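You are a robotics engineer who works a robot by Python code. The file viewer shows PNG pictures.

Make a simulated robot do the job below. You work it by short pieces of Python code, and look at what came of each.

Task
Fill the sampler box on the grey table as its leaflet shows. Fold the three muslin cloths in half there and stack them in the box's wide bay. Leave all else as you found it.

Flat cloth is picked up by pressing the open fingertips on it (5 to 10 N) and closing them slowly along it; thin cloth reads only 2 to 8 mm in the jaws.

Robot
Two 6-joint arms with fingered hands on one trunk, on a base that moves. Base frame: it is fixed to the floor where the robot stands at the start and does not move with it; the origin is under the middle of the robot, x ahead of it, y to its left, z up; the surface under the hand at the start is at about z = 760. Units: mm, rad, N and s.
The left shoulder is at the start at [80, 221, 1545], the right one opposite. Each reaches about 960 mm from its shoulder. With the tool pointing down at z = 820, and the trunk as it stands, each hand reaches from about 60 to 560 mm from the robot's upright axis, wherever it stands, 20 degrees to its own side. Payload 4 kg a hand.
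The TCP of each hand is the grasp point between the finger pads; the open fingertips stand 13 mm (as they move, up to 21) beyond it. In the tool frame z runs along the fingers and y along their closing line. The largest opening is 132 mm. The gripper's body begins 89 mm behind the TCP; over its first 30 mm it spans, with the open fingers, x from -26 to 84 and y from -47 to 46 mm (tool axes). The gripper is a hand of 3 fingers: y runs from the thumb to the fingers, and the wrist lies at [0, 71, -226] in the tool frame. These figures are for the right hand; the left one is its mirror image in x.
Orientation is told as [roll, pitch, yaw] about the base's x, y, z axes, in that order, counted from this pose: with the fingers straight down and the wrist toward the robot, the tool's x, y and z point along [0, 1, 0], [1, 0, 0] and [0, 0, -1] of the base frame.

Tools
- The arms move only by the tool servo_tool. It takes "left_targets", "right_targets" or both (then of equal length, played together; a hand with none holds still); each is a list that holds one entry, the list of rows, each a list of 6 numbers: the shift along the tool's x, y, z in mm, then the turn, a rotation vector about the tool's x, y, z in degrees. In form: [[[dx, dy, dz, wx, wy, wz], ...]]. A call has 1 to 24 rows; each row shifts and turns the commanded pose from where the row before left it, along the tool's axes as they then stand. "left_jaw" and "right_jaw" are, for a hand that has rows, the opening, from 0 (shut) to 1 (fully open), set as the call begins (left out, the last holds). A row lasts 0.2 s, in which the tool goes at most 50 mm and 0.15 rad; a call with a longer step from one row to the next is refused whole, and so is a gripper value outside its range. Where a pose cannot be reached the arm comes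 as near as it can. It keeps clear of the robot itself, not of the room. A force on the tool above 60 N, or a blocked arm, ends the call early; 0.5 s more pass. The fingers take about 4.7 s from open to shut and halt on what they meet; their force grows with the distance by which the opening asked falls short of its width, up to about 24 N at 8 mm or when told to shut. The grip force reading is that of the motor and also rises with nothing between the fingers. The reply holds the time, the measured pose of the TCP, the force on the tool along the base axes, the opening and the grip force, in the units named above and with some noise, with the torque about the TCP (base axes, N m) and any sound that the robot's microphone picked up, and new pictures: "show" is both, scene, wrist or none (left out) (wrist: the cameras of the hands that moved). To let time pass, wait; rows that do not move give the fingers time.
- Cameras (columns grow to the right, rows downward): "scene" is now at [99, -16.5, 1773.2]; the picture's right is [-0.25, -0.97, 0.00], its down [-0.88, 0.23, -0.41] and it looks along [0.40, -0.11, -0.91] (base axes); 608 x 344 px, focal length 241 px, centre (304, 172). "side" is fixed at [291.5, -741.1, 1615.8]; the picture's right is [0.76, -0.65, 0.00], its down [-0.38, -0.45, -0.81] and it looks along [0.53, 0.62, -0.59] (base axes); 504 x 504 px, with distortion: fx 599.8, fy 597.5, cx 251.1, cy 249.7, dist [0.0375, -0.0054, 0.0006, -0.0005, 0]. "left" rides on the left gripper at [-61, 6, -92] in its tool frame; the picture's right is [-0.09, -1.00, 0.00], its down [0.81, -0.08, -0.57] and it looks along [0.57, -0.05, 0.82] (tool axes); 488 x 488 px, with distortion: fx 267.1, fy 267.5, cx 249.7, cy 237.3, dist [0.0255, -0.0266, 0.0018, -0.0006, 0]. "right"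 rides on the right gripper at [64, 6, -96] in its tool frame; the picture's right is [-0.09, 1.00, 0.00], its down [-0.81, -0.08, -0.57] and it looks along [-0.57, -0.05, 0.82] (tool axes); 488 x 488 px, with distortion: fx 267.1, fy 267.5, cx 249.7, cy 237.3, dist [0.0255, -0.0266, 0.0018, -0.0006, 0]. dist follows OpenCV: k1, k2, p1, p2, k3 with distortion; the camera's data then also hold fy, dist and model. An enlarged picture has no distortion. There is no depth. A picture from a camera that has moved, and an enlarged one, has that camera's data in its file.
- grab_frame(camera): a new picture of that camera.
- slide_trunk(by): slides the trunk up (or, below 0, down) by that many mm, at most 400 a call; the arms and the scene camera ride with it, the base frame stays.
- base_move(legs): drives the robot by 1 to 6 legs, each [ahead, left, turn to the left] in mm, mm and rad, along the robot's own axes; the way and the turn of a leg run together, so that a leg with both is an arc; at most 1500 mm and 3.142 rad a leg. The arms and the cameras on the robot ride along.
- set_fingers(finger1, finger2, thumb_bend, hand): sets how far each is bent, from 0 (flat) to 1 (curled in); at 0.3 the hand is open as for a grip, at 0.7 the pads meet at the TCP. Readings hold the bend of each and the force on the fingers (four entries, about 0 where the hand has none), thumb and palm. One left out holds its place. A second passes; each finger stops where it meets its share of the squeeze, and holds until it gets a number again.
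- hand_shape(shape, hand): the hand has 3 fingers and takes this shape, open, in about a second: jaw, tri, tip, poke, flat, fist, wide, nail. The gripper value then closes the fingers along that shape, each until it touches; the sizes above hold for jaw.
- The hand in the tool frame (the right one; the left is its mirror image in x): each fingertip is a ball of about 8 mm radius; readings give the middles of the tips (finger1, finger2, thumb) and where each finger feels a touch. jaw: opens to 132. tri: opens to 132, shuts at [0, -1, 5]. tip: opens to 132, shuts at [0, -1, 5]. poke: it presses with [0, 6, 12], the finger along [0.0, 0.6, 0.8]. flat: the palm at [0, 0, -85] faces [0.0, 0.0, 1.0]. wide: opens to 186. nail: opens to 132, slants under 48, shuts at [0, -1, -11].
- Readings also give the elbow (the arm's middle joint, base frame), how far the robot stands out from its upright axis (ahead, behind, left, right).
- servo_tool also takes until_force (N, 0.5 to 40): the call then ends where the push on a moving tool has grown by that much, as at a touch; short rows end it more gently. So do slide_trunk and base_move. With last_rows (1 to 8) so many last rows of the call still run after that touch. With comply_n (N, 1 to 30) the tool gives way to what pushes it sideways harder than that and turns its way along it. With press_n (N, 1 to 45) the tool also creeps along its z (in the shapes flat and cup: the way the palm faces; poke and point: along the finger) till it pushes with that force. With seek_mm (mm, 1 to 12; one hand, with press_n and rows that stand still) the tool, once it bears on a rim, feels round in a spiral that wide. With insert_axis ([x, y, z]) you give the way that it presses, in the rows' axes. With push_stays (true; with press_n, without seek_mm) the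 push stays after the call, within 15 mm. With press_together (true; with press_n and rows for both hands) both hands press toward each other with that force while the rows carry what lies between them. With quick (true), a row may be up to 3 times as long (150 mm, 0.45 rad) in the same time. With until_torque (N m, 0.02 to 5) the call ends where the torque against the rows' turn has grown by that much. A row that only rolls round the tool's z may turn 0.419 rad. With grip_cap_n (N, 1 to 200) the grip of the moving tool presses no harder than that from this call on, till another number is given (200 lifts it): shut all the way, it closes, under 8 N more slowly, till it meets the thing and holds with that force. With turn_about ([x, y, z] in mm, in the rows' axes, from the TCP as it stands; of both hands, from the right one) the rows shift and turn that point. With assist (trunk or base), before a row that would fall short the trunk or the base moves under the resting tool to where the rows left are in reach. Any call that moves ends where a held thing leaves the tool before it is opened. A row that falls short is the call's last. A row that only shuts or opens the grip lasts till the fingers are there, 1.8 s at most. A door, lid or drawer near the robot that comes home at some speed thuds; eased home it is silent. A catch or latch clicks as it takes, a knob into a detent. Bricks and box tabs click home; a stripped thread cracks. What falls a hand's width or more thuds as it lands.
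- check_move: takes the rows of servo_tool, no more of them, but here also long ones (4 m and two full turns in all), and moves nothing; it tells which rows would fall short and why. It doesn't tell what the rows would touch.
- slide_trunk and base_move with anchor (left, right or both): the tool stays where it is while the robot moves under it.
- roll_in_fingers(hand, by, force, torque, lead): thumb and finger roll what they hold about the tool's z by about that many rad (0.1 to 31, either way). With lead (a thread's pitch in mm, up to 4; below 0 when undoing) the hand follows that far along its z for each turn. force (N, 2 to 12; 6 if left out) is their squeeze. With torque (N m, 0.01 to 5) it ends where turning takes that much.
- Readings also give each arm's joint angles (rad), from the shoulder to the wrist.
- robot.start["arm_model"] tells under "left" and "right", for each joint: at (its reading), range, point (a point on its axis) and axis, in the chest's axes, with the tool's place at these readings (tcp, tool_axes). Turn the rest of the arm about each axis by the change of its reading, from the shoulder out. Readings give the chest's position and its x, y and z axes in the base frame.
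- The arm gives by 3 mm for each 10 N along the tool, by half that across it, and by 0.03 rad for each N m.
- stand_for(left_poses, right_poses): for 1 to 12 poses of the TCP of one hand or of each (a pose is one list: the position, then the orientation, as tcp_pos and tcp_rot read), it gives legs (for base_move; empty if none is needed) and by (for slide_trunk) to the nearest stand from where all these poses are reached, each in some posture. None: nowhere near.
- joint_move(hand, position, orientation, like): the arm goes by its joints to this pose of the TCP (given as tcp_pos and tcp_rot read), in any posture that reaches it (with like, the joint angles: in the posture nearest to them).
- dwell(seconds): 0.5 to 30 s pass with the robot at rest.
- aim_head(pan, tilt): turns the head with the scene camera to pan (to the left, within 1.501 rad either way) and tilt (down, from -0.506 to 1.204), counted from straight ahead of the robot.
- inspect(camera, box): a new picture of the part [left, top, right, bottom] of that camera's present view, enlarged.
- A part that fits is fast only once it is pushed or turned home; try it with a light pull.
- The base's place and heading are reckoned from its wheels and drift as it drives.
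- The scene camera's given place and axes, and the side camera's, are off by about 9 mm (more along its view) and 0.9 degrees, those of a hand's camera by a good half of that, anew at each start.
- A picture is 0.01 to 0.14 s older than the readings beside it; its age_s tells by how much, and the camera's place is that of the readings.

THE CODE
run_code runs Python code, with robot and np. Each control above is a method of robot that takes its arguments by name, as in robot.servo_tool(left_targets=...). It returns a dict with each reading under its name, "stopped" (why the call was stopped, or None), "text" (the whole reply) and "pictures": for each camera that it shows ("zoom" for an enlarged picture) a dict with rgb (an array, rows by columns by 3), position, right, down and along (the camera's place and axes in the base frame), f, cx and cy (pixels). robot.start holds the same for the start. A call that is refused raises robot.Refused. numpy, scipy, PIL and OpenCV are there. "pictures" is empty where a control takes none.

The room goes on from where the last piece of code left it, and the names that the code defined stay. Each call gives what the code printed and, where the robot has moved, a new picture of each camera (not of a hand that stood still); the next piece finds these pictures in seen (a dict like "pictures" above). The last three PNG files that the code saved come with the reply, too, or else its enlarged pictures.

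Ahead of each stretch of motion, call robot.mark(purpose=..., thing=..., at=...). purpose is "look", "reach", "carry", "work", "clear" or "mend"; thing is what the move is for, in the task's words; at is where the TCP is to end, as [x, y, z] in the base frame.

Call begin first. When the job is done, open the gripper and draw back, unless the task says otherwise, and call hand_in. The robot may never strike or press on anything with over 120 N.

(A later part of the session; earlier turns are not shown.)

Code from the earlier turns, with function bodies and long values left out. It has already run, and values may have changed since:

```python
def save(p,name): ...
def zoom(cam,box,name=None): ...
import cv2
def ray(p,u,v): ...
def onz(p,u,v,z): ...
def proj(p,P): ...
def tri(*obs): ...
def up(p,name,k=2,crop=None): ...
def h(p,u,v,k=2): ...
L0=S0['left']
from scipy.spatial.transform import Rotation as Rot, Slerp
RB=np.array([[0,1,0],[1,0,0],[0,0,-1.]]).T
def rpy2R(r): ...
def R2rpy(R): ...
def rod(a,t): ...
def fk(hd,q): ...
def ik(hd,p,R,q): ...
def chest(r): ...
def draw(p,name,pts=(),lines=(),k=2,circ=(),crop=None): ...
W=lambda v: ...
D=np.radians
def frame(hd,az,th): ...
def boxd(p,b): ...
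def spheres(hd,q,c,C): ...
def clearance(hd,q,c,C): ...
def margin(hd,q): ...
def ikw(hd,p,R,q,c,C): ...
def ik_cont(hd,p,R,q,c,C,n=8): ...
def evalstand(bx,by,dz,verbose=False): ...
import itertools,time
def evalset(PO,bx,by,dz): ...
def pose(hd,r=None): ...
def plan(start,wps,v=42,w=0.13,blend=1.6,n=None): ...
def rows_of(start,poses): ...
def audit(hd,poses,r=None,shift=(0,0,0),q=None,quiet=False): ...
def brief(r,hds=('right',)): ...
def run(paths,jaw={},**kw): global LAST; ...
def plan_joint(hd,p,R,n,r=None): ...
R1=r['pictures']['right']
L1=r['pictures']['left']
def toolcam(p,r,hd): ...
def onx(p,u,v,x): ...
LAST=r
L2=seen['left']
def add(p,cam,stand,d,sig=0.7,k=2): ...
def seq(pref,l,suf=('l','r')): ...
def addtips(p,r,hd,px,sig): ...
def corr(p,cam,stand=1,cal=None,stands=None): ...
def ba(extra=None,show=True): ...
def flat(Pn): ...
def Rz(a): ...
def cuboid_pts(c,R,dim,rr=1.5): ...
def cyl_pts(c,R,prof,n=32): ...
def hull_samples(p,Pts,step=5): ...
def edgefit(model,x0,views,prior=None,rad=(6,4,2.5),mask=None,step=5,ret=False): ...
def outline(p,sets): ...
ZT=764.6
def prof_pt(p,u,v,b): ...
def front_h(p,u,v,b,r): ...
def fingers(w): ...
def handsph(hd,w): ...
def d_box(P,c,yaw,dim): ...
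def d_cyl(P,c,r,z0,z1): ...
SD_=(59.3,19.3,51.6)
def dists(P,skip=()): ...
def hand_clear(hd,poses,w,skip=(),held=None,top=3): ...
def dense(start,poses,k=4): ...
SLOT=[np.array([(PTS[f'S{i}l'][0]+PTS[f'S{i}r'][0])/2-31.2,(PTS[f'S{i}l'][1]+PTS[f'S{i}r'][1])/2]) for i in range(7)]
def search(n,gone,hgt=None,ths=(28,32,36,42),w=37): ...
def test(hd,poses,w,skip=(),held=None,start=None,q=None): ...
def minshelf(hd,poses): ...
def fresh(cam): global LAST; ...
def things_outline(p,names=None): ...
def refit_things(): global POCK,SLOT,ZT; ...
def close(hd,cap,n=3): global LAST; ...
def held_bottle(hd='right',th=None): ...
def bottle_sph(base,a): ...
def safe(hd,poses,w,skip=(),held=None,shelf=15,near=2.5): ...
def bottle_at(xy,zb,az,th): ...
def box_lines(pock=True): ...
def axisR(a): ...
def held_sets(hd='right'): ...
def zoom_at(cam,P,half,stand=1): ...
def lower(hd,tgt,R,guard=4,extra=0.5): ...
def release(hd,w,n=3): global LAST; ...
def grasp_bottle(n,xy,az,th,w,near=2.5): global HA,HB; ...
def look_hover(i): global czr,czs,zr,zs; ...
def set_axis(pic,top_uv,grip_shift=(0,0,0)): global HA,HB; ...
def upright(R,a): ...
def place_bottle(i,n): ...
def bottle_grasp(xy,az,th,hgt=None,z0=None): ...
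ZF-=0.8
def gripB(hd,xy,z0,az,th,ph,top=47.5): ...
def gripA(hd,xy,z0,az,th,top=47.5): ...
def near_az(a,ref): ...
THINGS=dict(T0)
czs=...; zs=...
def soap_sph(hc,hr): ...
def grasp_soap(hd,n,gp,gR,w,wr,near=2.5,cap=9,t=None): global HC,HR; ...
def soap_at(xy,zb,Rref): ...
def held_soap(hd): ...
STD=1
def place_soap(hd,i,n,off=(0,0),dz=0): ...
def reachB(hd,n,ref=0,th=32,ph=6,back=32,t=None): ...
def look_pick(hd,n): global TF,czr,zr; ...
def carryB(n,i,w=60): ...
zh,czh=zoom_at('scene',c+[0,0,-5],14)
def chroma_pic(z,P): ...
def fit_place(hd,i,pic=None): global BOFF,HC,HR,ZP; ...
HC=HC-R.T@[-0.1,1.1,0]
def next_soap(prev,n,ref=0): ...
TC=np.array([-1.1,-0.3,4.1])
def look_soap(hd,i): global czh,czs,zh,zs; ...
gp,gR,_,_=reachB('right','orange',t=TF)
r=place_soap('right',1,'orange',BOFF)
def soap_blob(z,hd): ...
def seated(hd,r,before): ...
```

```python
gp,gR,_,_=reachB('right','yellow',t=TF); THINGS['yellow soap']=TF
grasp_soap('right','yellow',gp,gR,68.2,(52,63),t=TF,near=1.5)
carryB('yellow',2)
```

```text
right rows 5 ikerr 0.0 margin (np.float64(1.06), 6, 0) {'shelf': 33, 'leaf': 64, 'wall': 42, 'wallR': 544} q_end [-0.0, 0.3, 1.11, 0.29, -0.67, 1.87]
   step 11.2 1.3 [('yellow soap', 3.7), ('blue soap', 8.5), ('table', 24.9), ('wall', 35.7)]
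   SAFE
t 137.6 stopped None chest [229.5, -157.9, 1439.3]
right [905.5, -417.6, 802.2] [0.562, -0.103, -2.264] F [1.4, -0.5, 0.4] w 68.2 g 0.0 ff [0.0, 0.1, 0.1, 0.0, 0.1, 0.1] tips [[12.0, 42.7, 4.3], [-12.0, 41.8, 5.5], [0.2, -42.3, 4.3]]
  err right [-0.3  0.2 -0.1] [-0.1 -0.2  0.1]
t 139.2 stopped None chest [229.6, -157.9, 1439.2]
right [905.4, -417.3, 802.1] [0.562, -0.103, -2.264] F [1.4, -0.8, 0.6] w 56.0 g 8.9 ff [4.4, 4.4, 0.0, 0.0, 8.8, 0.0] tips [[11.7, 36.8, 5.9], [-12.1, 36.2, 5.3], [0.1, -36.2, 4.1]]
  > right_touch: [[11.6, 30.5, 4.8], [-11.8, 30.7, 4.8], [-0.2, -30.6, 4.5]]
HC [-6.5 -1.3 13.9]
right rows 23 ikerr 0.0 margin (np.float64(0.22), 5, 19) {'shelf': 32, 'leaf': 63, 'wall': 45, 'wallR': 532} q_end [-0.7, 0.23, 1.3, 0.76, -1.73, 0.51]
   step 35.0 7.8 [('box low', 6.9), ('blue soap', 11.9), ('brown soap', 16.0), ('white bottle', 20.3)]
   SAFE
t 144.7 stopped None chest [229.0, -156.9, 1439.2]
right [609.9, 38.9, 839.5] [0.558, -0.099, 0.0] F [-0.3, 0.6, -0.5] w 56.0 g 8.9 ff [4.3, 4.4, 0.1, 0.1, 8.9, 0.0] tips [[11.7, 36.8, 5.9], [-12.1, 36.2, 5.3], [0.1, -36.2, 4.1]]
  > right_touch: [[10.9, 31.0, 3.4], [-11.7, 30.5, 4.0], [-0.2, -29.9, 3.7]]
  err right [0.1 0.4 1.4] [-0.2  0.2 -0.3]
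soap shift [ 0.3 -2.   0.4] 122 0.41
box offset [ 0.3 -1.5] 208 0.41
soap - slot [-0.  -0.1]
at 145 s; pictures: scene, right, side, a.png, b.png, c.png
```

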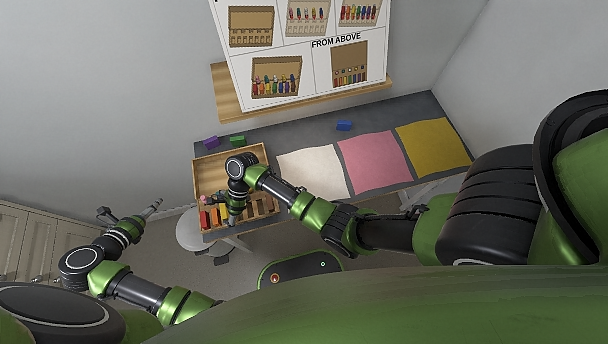

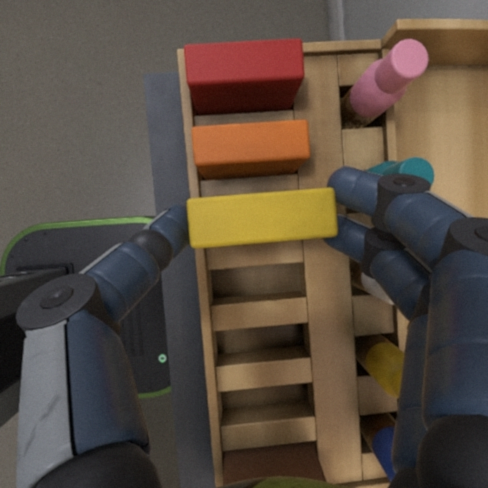

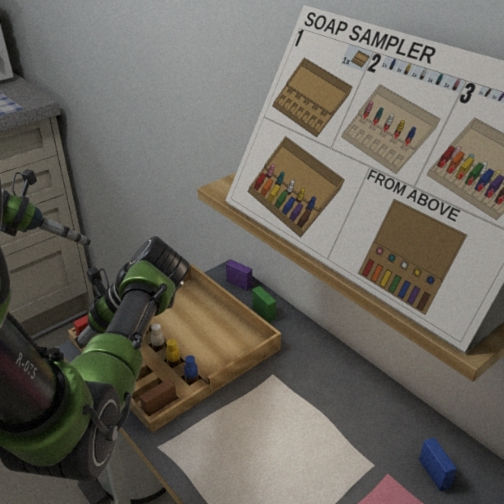

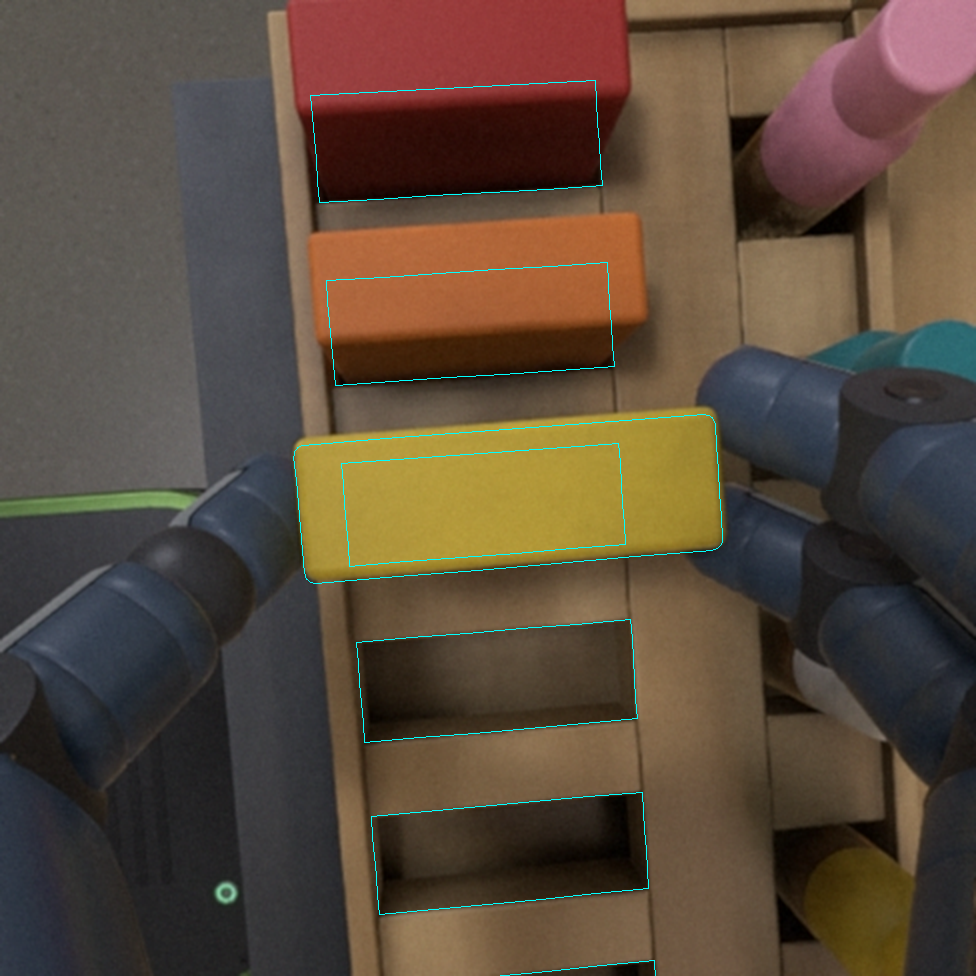

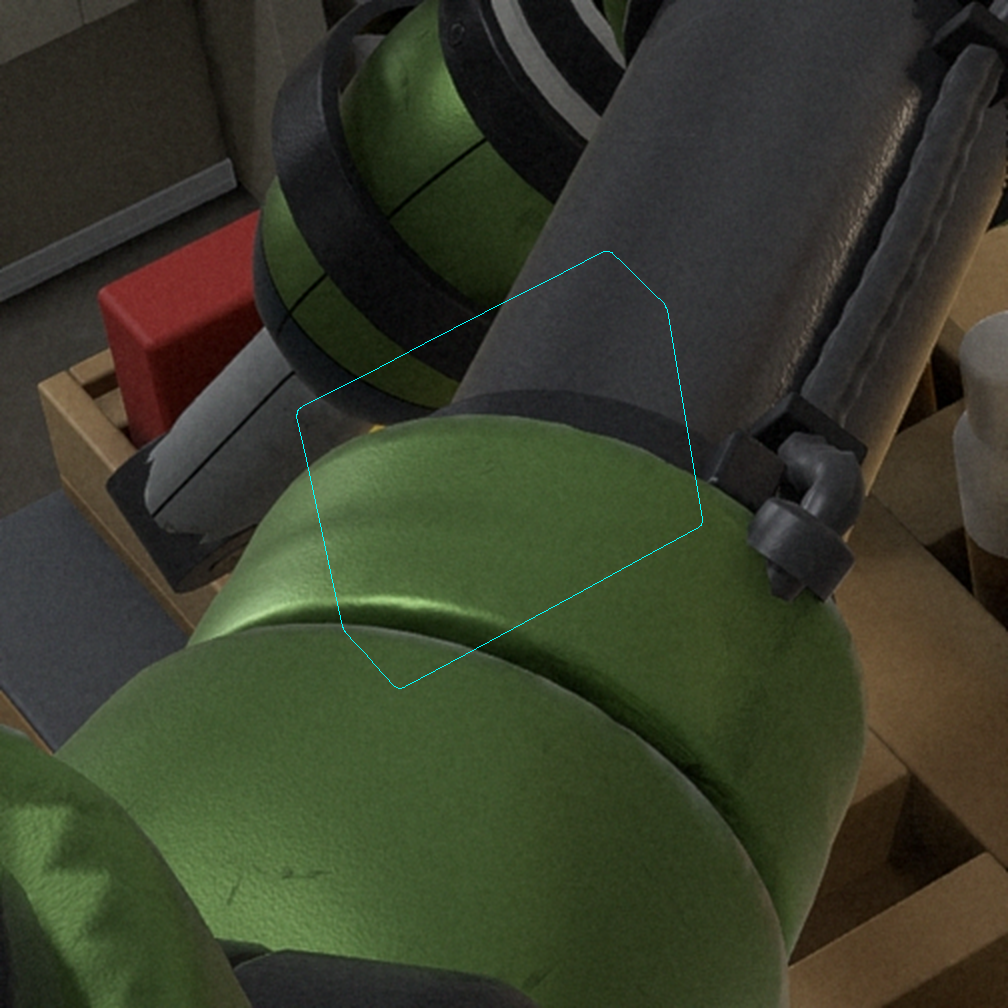

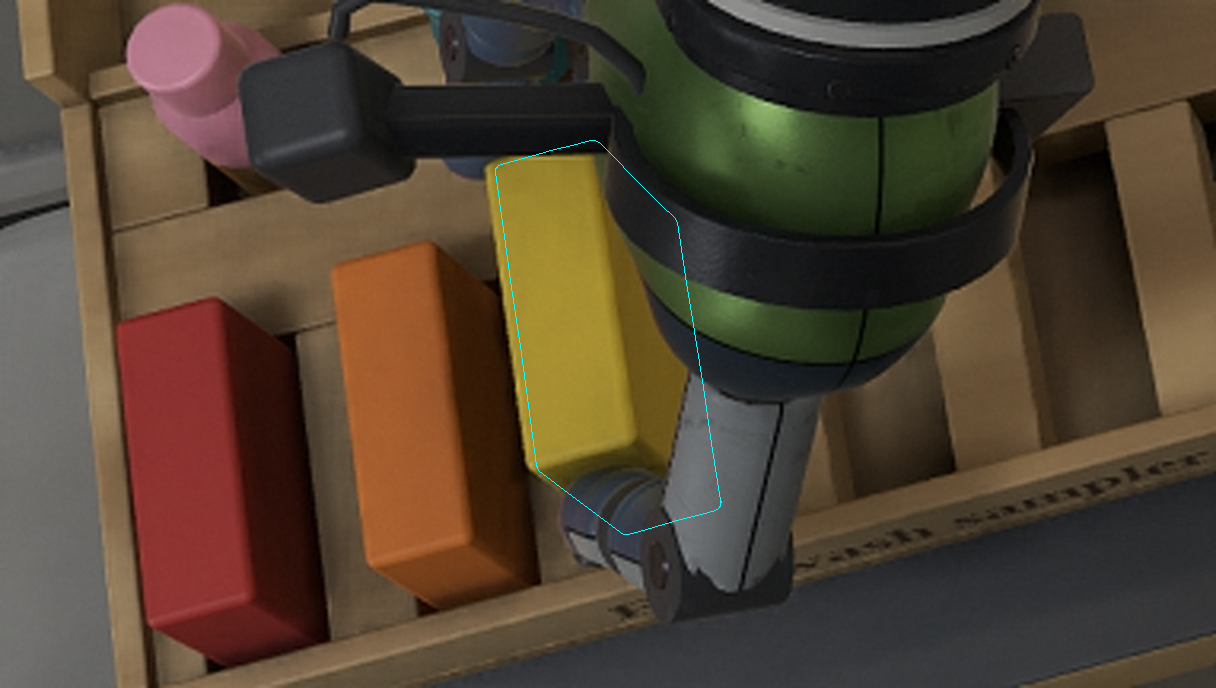

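```python
def refine(hd,i):
    global HC,HR
    p,R=pose(hd); c=p+R@HC
    mod=lambda x:[cuboid_pts(c+[x[0],x[1],0],Rz(D(x[2]))@R@HR,(59.5+2*x[3],19.4+2*x[3],51.6))]
    x,m,e=edgefit(mod,[0,0,0,0],[ZP],prior=[2,2,2,1],rad=(6,4,3),step=3); print('refine',x,m,e)
    HC=HC+R.T@[x[0],x[1],0]; HR=R.T@Rz(D(x[2]))@R@HR; return x
x=refine('right',2)
if 0.2<x[1]<1.3:
    before=soap_blob(corr(fresh('right'),'right'),'right')
    r=place_soap('right',2,'yellow',BOFF)
    if seated('right',r,before): next_soap('yellow','blue')
```

```text
refine [0.2 0.8 0.  0.2] 185 0.21
[ -0.2  -0.8 -31.4] [('box low', 5.1), ('white bottle', 8.9), ('teal bottle', 11.6)]
t 146.9 stopped None chest [228.9, -156.9, 1439.3]
right [609.8, 37.3, 808.0] [0.567, -0.101, 0.0] F [-0.1, 0.4, 0.7] w 56.0 g 9.0 ff [4.4, 4.4, 0.1, 0.1, 9.0, 0.0] tips [[11.7, 36.8, 5.9], [-12.1, 36.2, 5.3], [0.1, -36.2, 4.1]]
  > right_touch: [[10.1, 30.7, 3.5], [-10.5, 29.6, 4.4], [0.2, -30.4, 4.0]]
  err right [ 0.1 -0.8  0.4] [0.3 0.1 0.2]
base [610.4  38.1 766.9] [610.1  40.4] 767.0349883576232
seated 766.9 [-0.4  0.1] 1.01
right rows 21 ikerr 0.0 margin (np.float64(0.27), 5, 2) {'shelf': 42, 'leaf': 72, 'wall': 101, 'wallR': 441} q_end [0.28, 0.13, 1.39, 0.68, -1.02, 1.17]
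   step 41.7 8.0 [('yellow soap', 3.5), ('white bottle', 8.5), ('teal bottle', 11.9), ('blue soap', 12.6)]
   SAFE
[('blue soap', 3.5), ('table', 24.9), ('wall', 79.9)]
right rows 26 ikerr 0.0 margin (np.float64(0.27), 5, 2) {'shelf': 42, 'leaf': 72, 'wall': 76, 'wallR': 428} q_end [0.28, 0.24, 1.19, 0.7, -1.0, 1.15]
t 148.5 stopped None chest [228.9, -156.8, 1439.3]
right [609.9, 37.1, 807.7] [0.567, -0.101, 0.0] F [0.0, 0.7, 0.1] w 68.0 g 0.0 ff [0.2, 0.0, 0.1, 0.1, 0.1, 0.1] tips [[12.5, 42.3, 4.8], [-11.7, 42.1, 4.5], [-0.2, -42.7, 4.0]]
t 153.9 stopped None chest [229.2, -158.3, 1439.2]
right [856.7, -492.8, 831.3] [0.63, -0.103, -1.922] F [1.1, -0.9, 0.8] w 68.2 g 0.1 ff [0.0, 0.0, 0.1, 0.0, 0.1, 0.0] tips [[12.5, 42.3, 4.8], [-11.7, 42.1, 4.5], [0.5, -43.7, 4.2]]
  err right [-0.2  1.2  0.2] [ 0.1 -0.1  0.2]
fit [ 874.1 -503.1 -110.5] shift [-0.6  0.5 -0.2] 117 0.42
at 154 s; pictures: scene, right, side, a.png, b.png
```

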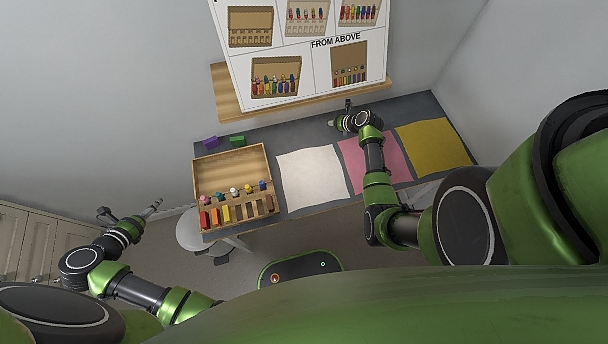

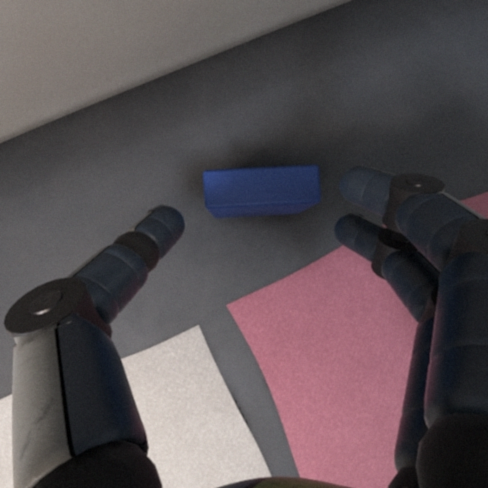

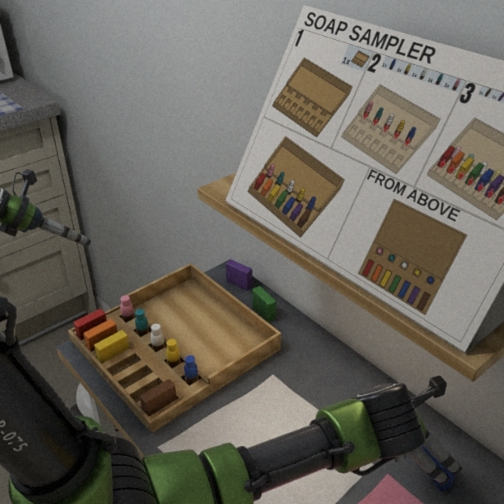

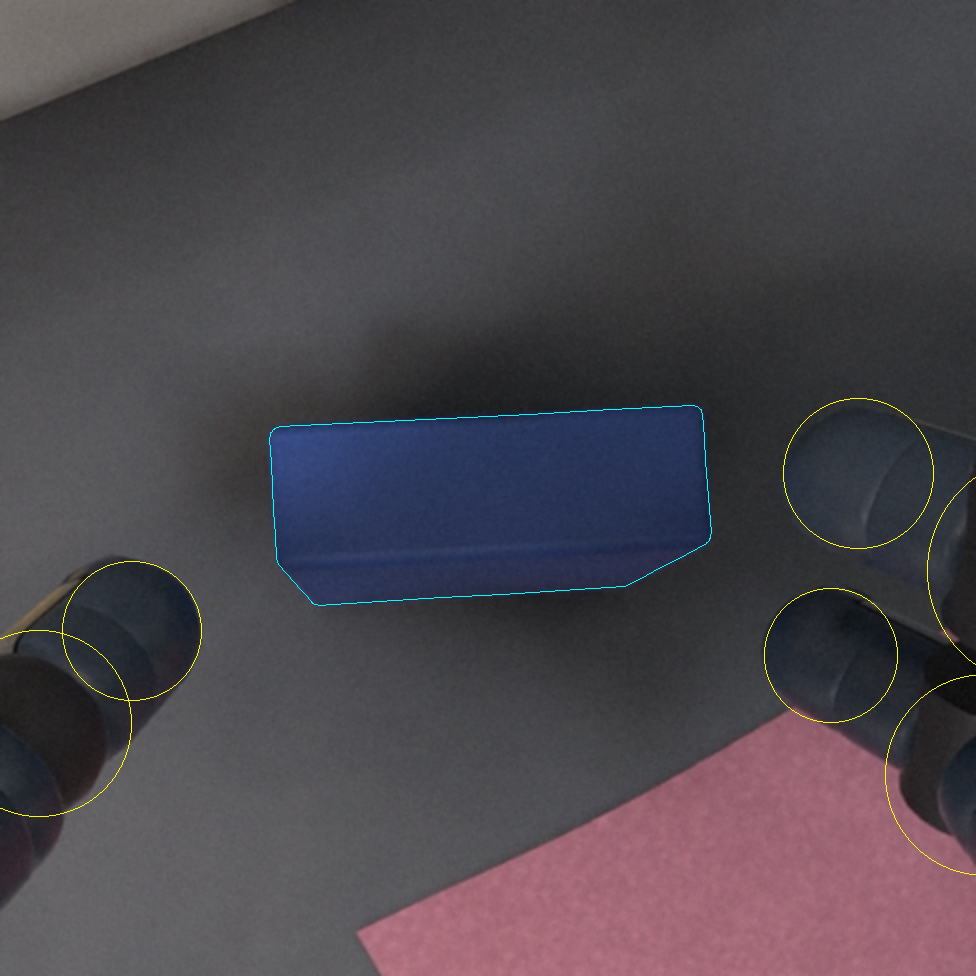

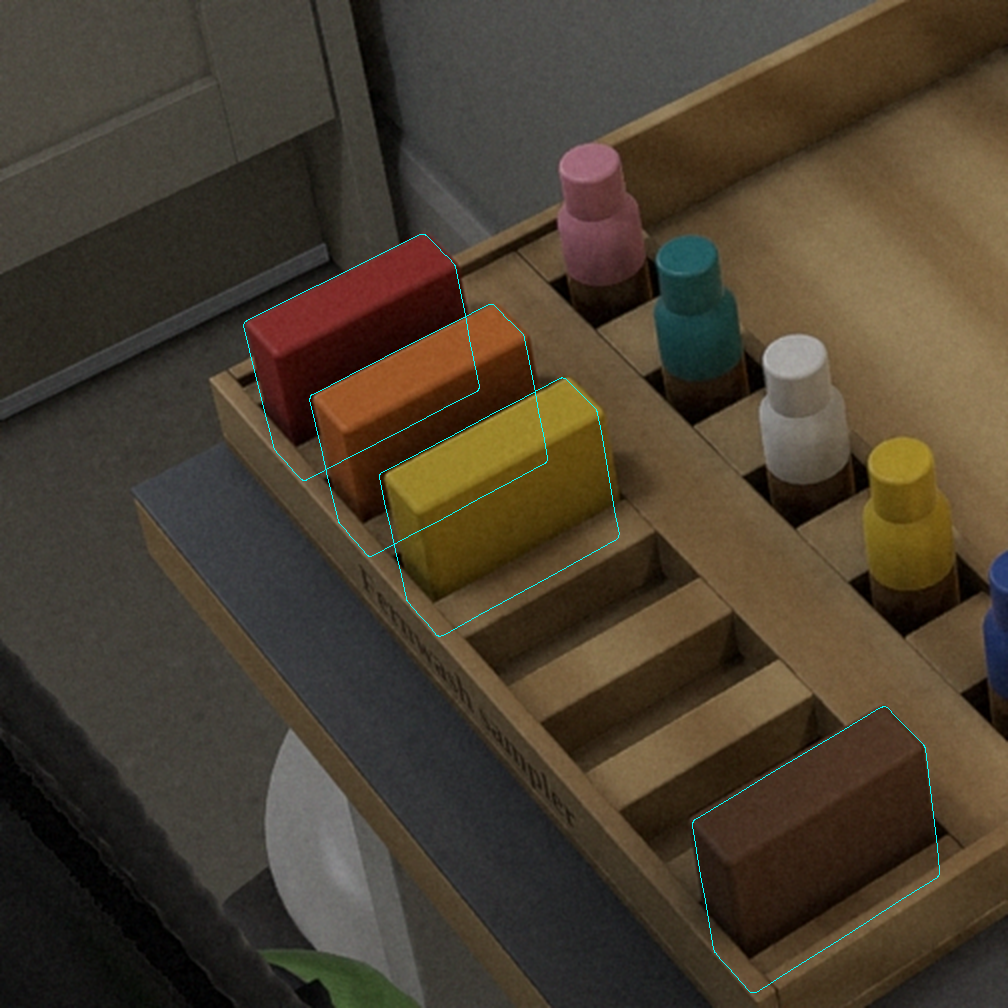

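```python
def carryB(n,i,w=60):
    p,R=pose('right'); hov=soap_at(SLOT[i]+[0.3,-0.5],ZT+36,frame('right',90,32)); w_=Rot.from_matrix(hov[1]@R.T).as_rotvec(); Rt=lambda t:Rot.from_rotvec(t*w_).as_matrix()@R
    a=np.array([790,p[1]+50,842.]); b=np.array([625,-150,878.])
    P=plan((p,R),[(p+[-8,0,16],R,14),(a,Rt(0.10),32),(b,Rt(0.62),45),(hov[0]+[-2,-22,30],Rt(0.92)),(hov[0]+[0,-2,12],Rt(1)),(hov[0],hov[1],18)],w=0.14)
    if safe('right',P,w,[n+' soap','table'],soap_sph(HC,HR)):
        robot.mark(purpose='carry',thing=n+' soap',at=(hov[0]-[0,0,30]).round().tolist())
        r=run({'right':P}); look_soap('right',i); refine('right',i); draw(ZP,'a.png',lines=outline(ZP,held_soap('right'))+[np.array(l)+np.r_[BOFF,0] for l in box_lines()])
gp,gR,_,_=reachB('right','blue',t=TF); THINGS['blue soap']=TF
grasp_soap('right','blue',gp,gR,68.2,(52,63),t=TF,near=1.5)
carryB('blue',4)
```

```text
right rows 5 ikerr 0.0 margin (np.float64(0.99), 5, 0) {'shelf': 43, 'leaf': 73, 'wall': 77, 'wallR': 429} q_end [0.28, 0.23, 1.2, 0.7, -1.0, 1.16]
   step 11.1 1.3 [('blue soap', 3.0), ('table', 24.9), ('wall', 80.5), ('box R', 276.0)]
   SAFE
t 155.4 stopped None chest [229.3, -158.3, 1439.3]
right [873.1, -503.1, 802.4] [0.559, -0.103, -1.93] F [1.0, -0.7, 0.9] w 68.2 g 0.1 ff [0.0, 0.1, 0.0, 0.0, 0.0, 0.0] tips [[12.5, 42.3, 4.8], [-11.7, 42.1, 4.5], [0.5, -43.7, 4.2]]
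  err right [ 0.1 -0.5  0.1] [ 0.1 -0.1 -0.1]
t 156.7 stopped None chest [229.4, -158.3, 1439.2]
right [873.2, -502.7, 801.8] [0.559, -0.103, -1.93] F [1.8, -0.7, 1.2] w 55.7 g 8.9 ff [4.1, 4.8, 0.0, 0.0, 9.0, 0.0] tips [[11.8, 36.7, 5.0], [-12.2, 35.1, 4.9], [0.2, -36.6, 4.7]]
  > right_touch: [[10.3, 31.0, 4.2], [-11.3, 30.4, 5.1], [0.2, -30.3, 4.8]]
HC [-7.  -1.5 13.2]
right rows 20 ikerr 0.0 margin (np.float64(0.14), 5, 18) {'shelf': 40, 'leaf': 70, 'wall': 78, 'wallR': 429} q_end [-0.55, 0.1, 1.47, 0.74, -1.86, 0.43]
   step 43.7 7.8 [('box low', 6.9), ('brown soap', 11.0), ('yellow bottle', 14.7), ('blue bottle', 27.9)]
   SAFE
t 161.7 stopped None chest [228.9, -157.2, 1439.2]
right [611.3, -40.2, 837.9] [0.557, -0.101, 0.002] F [0.0, 0.8, -0.5] w 55.7 g 9.4 ff [4.6, 4.7, 0.0, 0.0, 9.6, 0.1] tips [[11.8, 36.7, 5.0], [-12.2, 35.1, 4.9], [0.4, -36.5, 4.3]]
  > right_touch: [[10.0, 31.5, 4.5], [-11.0, 30.1, 5.2], [0.5, -30.0, 4.1]]
  err right [0.9 1.1 0.1] [-0.1  0.1 -0. ]
soap shift [ 0.8 -1.  -0.7] 178 0.14
box offset [ 0.6 -1.2] 216 0.44
soap - slot [1.3 0.7]
refine [ 0.1 -0.   0.   0.2] 185 0.12
at 162 s; pictures: scene, right, side, b.png, c.png, a.png
```

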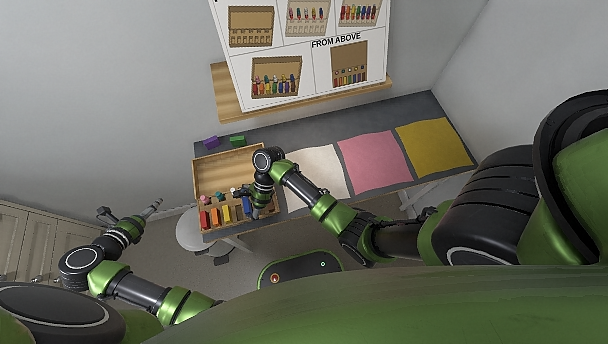

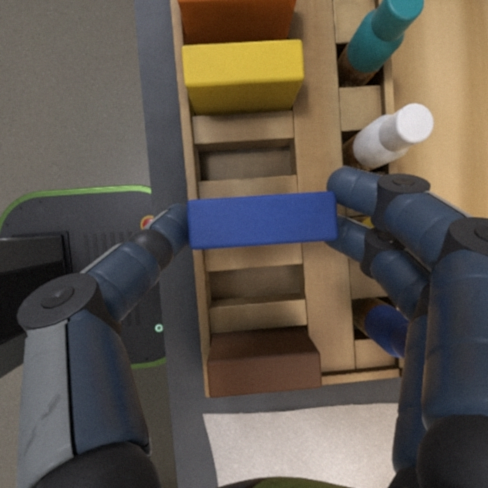

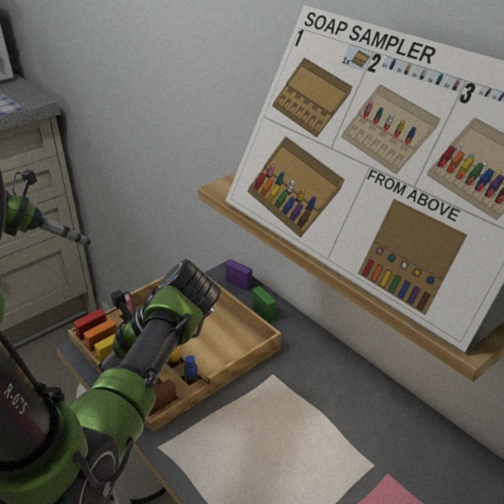

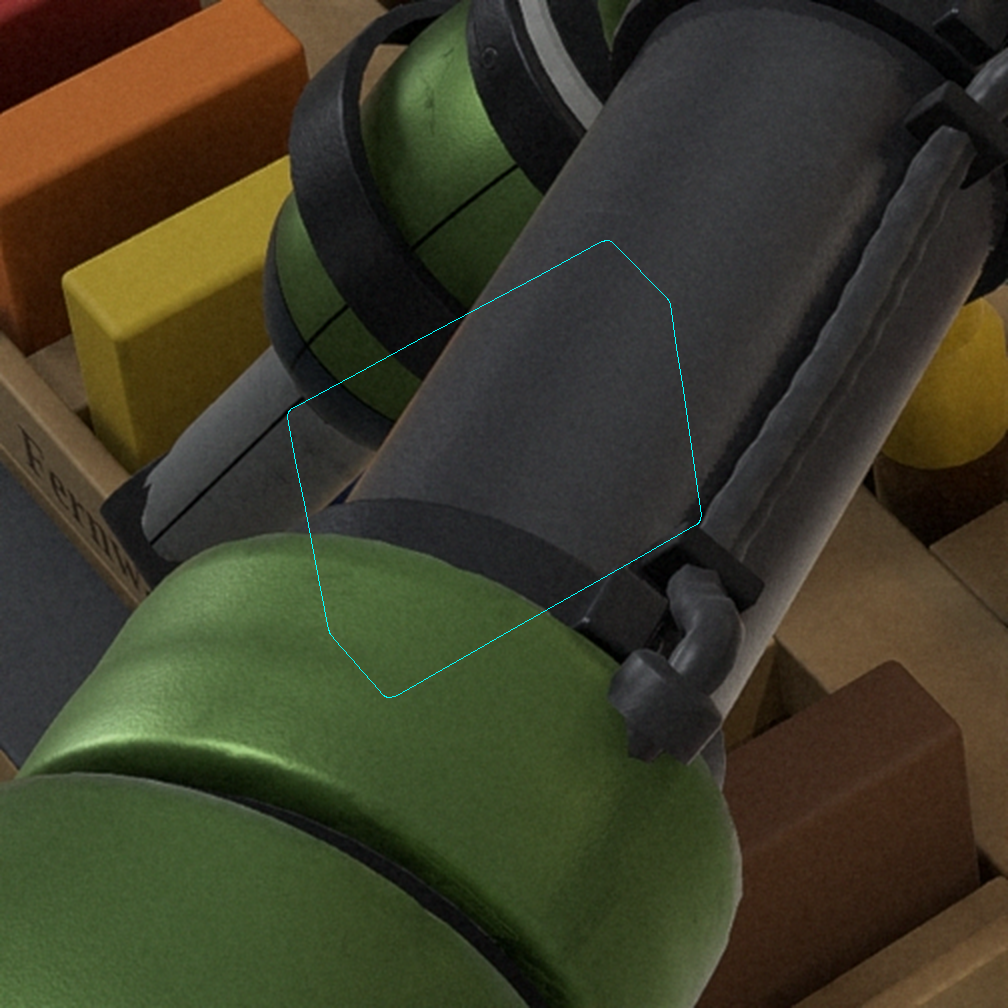

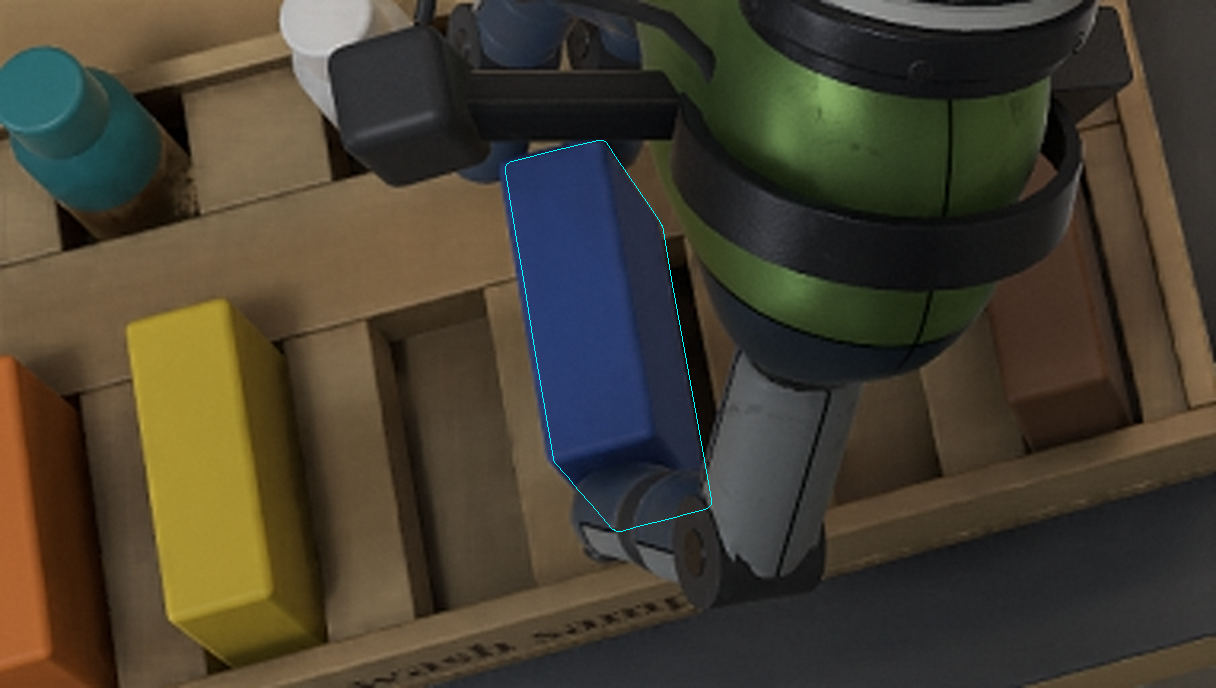

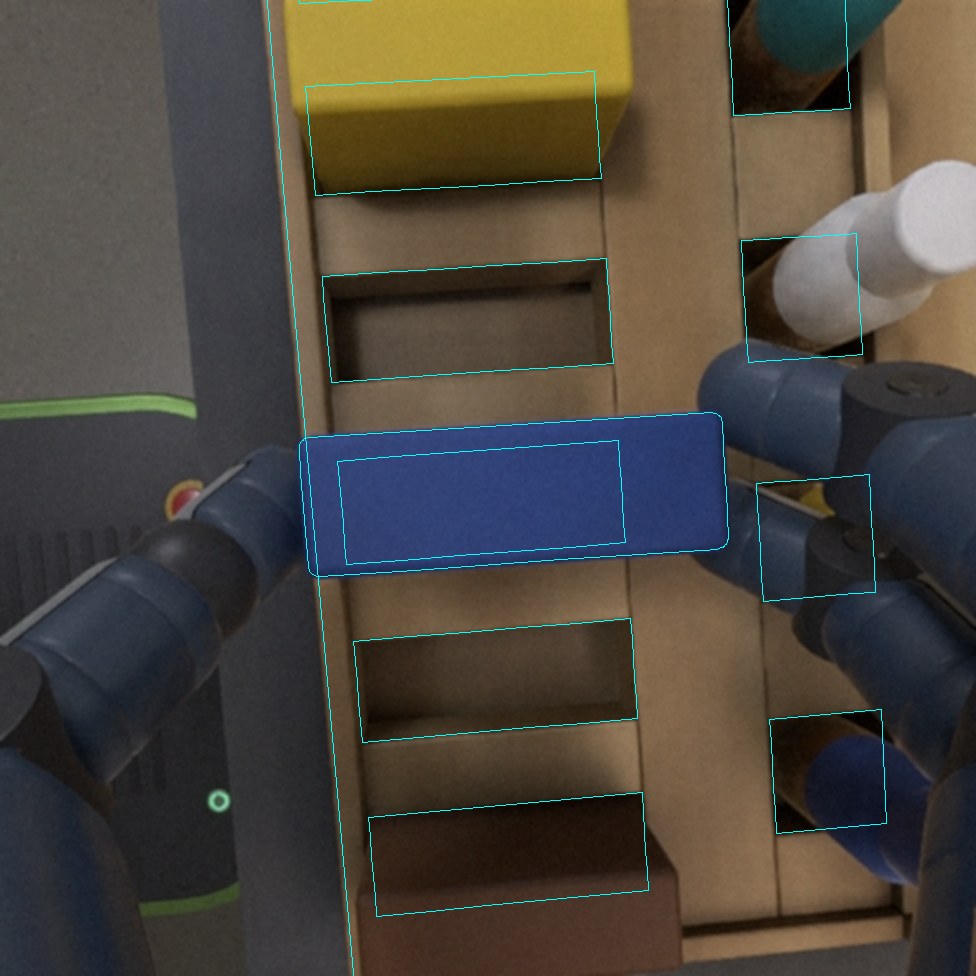

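```python
before=soap_blob(corr(fresh('right'),'right'),'right')
r=place_soap('right',4,'blue',BOFF); seated('right',r,before)
TCL=np.array([0,-0.3,4.8])
def gripB(hd,xy,z0,az,th,ph,top=47.5):
    R=frame(hd,az,th); u=R[:,1]; R=Rot.from_rotvec(np.cross(u,[0,0,1.])*D(ph)).as_matrix()@R
    hf=top-12*abs(R[2,0]); hc=hf-37.5*np.tan(D(ph))
    return np.r_[xy,z0+hc]-R@(TC if hd=='right' else TCL),R
c2,C2=chest(LAST)
def left_eval(bx,by,dz,th=32):
    c=np.array([bx,by,1544.3+dz]); qn=ik_cont('left',(bx+450,by+150,880),frame('left',0,35),np.array(LAST['left_joint angles']),c,C2,4)[0]; out=[]
    for n,i in(('green',3),('purple',5)):
        t=THINGS[n+' soap']; p,R=gripB('left',t[1:3],ZT,near_az(t[4]+90,0),th,6); q,e=ik_cont('left',p,R,qn,c,C2,3); cl=clearance('left',q,c,C2)
        q1,_=ikw('left',p+[-5,0,55],R,q,c,C2)
        out.append((round(q[3],2) if e<1 else -1,cl['wall'],clearance('left',q1,c,C2)['shelf']))
        p,R=gripB('left',SLOT[i],ZF,-90,th,6); q,e=ik_cont('left',p,R,qn,c,C2,3); q1,_=ikw('left',p+[0,0,42],R,q,c,C2); out.append((round(q[3],2) if e<1 else -1,round(margin('left',q1)[0],2)))
    return [tuple(float(y) for y in x) for x in out]
for bx,by,dz in itertools.product((229,262),(0,50,100),(-70,-105)): print(bx,by,dz,left_eval(bx,by,dz))
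```

```text
[ -1.5  -0.7 -30.1] [('box low', 4.8), ('yellow bottle', 5.4), ('white bottle', 23.2)]
t 163.7 stopped None chest [228.8, -157.3, 1439.3]
right [610.1, -42.0, 807.5] [0.564, -0.101, 0.009] F [0.0, 0.4, 0.9] w 55.7 g 9.1 ff [4.9, 4.8, 0.0, 0.0, 9.9, 0.0] tips [[11.8, 36.7, 5.0], [-12.2, 35.1, 4.9], [0.4, -36.5, 4.3]]
  > right_touch: [[10.5, 30.8, 3.2], [-11.3, 30.4, 4.6], [-0.1, -29.8, 4.2]]
  err right [ 0.3 -1.1  0.2] [ 0.3  0.1 -0.3]
base [611.  -42.  766.7] [610.1 -39.8] 767.0349883576232
seated 766.7 [ 0.3 -0.1] 1.008
229 0 -70 [(0.44, 38.0, 31.0), (1.41, 0.01), (0.61, 13.0, 88.0), (1.31, 0.14)]
229 0 -105 [(0.76, 38.0, 31.0), (1.53, -0.07), (0.86, 13.0, 88.0), (1.45, 0.06)]
229 50 -70 [(-1.0, 52.0, 31.0), (1.36, 0.09), (0.4, 13.0, 88.0), (1.22, 0.22)]
229 50 -105 [(0.56, 38.0, 31.0), (1.49, 0.01), (0.75, 13.0, 88.0), (1.36, 0.14)]
229 100 -70 [(-1.0, 55.0, 31.0), (1.28, 0.17), (-1.0, 25.0, 88.0), (1.1, 0.3)]
229 100 -105 [(-1.0, 47.0, 31.0), (1.41, 0.09), (0.55, 13.0, 88.0), (1.25, 0.22)]
262 0 -70 [(0.76, 38.0, 31.0), (1.5, 0.02), (0.86, 13.0, 88.0), (1.41, 0.16)]
262 0 -105 [(0.96, 38.0, 31.0), (1.62, -0.06), (1.04, 13.0, 88.0), (1.54, 0.08)]
262 50 -70 [(0.56, 38.0, 31.0), (1.45, 0.11), (0.75, 13.0, 88.0), (1.32, 0.24)]
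262 50 -105 [(0.83, 38.0, 31.0), (1.57, 0.03), (0.96, 13.0, 88.0), (1.45, 0.16)]
262 100 -70 [(-1.0, 42.0, 31.0), (1.38, 0.19), (0.56, 13.0, 88.0), (1.21, 0.31)]
262 100 -105 [(0.6, 38.0, 31.0), (1.51, 0.11), (0.82, 13.0, 88.0), (1.35, 0.24)]
at 164 s; pictures: scene, right, side, a.png
```

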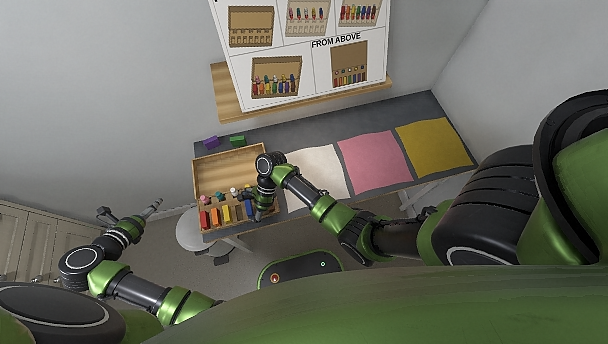

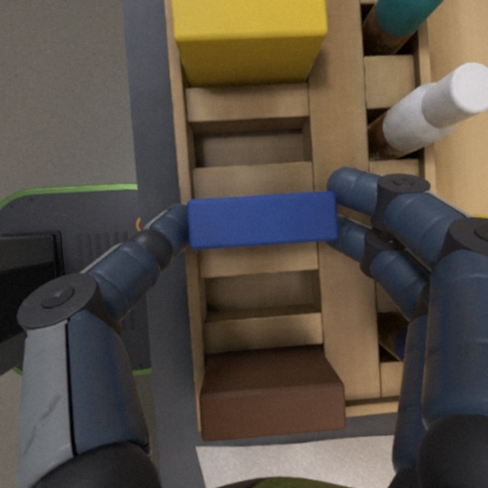

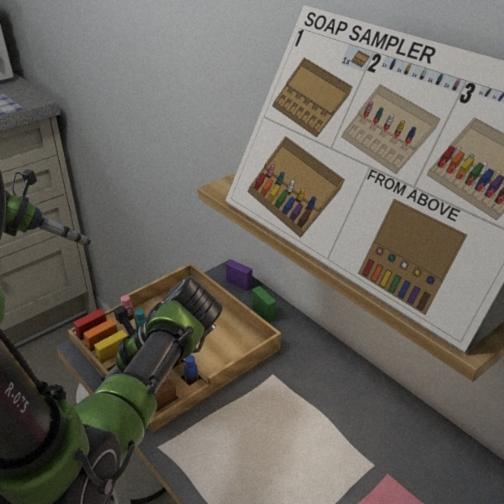

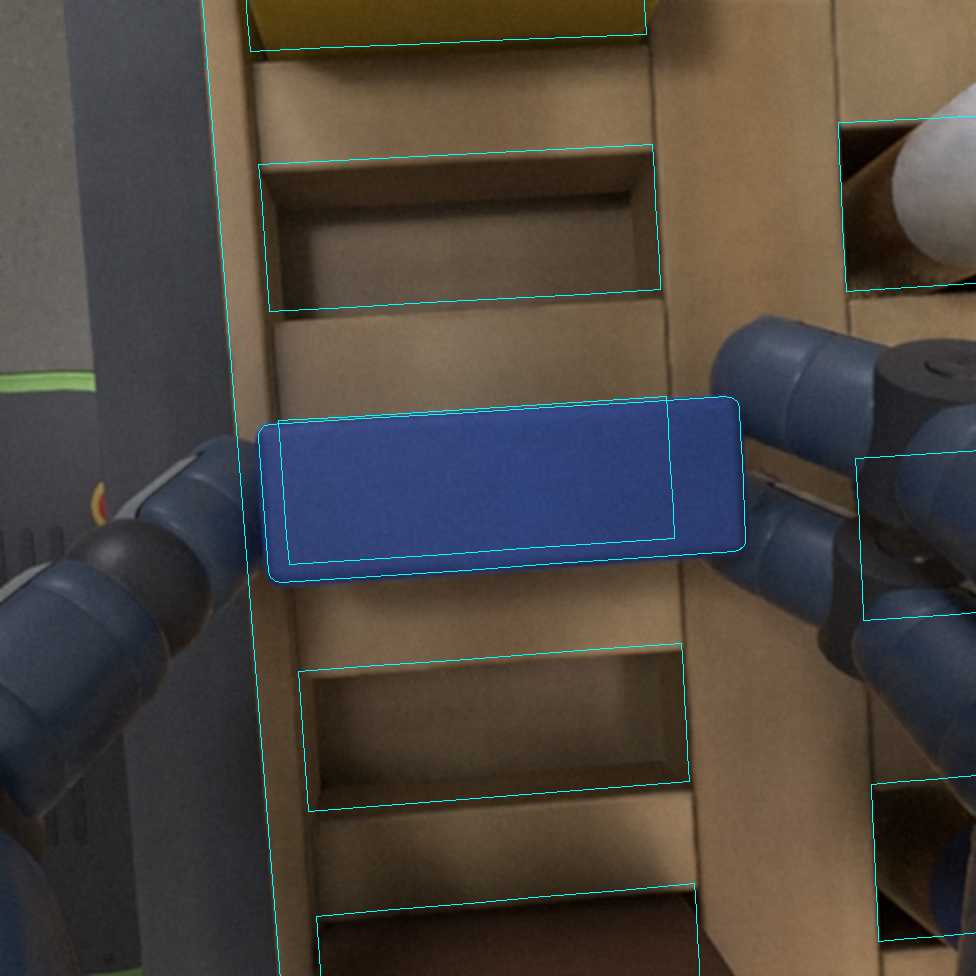

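```python
print('foot',tri((corr(R1,'right',0),232,211),(corr(L2,'left'),263.5,284),(corr(L1,'left',0),317,256)))
cL0=corr(L0,'left',0); print('cabinet',onz(cL0,290,278,0),onz(cL0,170,266,0),'bin pedal',tri((corr(L2,'left'),215,271),(corr(L1,'left',0),278,241)))
def fwd(th,yaw=0,roll=0): return Rz(D(yaw))@Rot.from_rotvec([D(roll),0,0]).as_matrix()@Rot.from_rotvec([0,-D(th),0]).as_matrix()@RB
p,R=pose('right'); up1=p+[-3,0,40]; park=np.array([610,-540,900.])
P=plan((p,R),[(up1,R,18),((615,-170,872),fwd(24,0,18)),(park,fwd(42,-5))])
if safe('right',P,69,['box low']):
    robot.mark(purpose='clear',thing='blue soap',at=park.tolist())
    release('right',69); r=run({'right':P}); print(r['stands out'])
    RC1=corr(fresh('right'),'right'); up(RC1,'a.png')
    sc8=zoom('scene',[325,85,495,195]); up(sc8,'b.png')
```

```text
foot (array([593.4, 112.2, -49.7]), [3.5, 6.8, 3.4])
cabinet [ 307.7 1089.3    0. ] [ 923.3 1066.     0. ] bin pedal (array([549.7, 313.2,  69.2]), [0.6, 0.6])
right rows 16 ikerr 0.0 margin (np.float64(0.09), 5, 8) {'shelf': 66, 'leaf': 88, 'wall': 258, 'wallR': 406} q_end [0.63, -0.32, 2.13, 0.02, -1.78, -0.54]
   step 41.7 7.4 [('blue soap', 3.7), ('yellow bottle', 5.4), ('brown soap', 21.3), ('white bottle', 23.3)]
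   SAFE
t 165.3 stopped None chest [228.8, -157.3, 1439.3]
right [610.1, -42.1, 807.3] [0.564, -0.101, 0.009] F [0.1, 0.7, 0.3] w 67.8 g 0.1 ff [0.0, 0.0, 0.1, 0.1, 0.0, 0.1] tips [[12.1, 41.4, 5.0], [-11.7, 41.8, 4.6], [0.2, -42.8, 4.2]]
t 169.2 stopped None chest [228.0, -157.9, 1439.3]
right [610.7, -539.9, 902.2] [-0.005, -0.738, -0.08] F [1.8, -0.6, 1.8] w 67.8 g 0.1 ff [0.0, 0.0, 0.1, 0.1, 0.0, 0.0] tips [[12.1, 41.4, 5.0], [-11.7, 41.8, 4.6], [0.2, -42.8, 4.2]]
  err right [0.7 0.1 2.2] [-0.2 -0.3  0.2]
[460.0, 290.0, 530.0, 430.0]
at 169 s; pictures: scene, right, side, a.png, b.png
```

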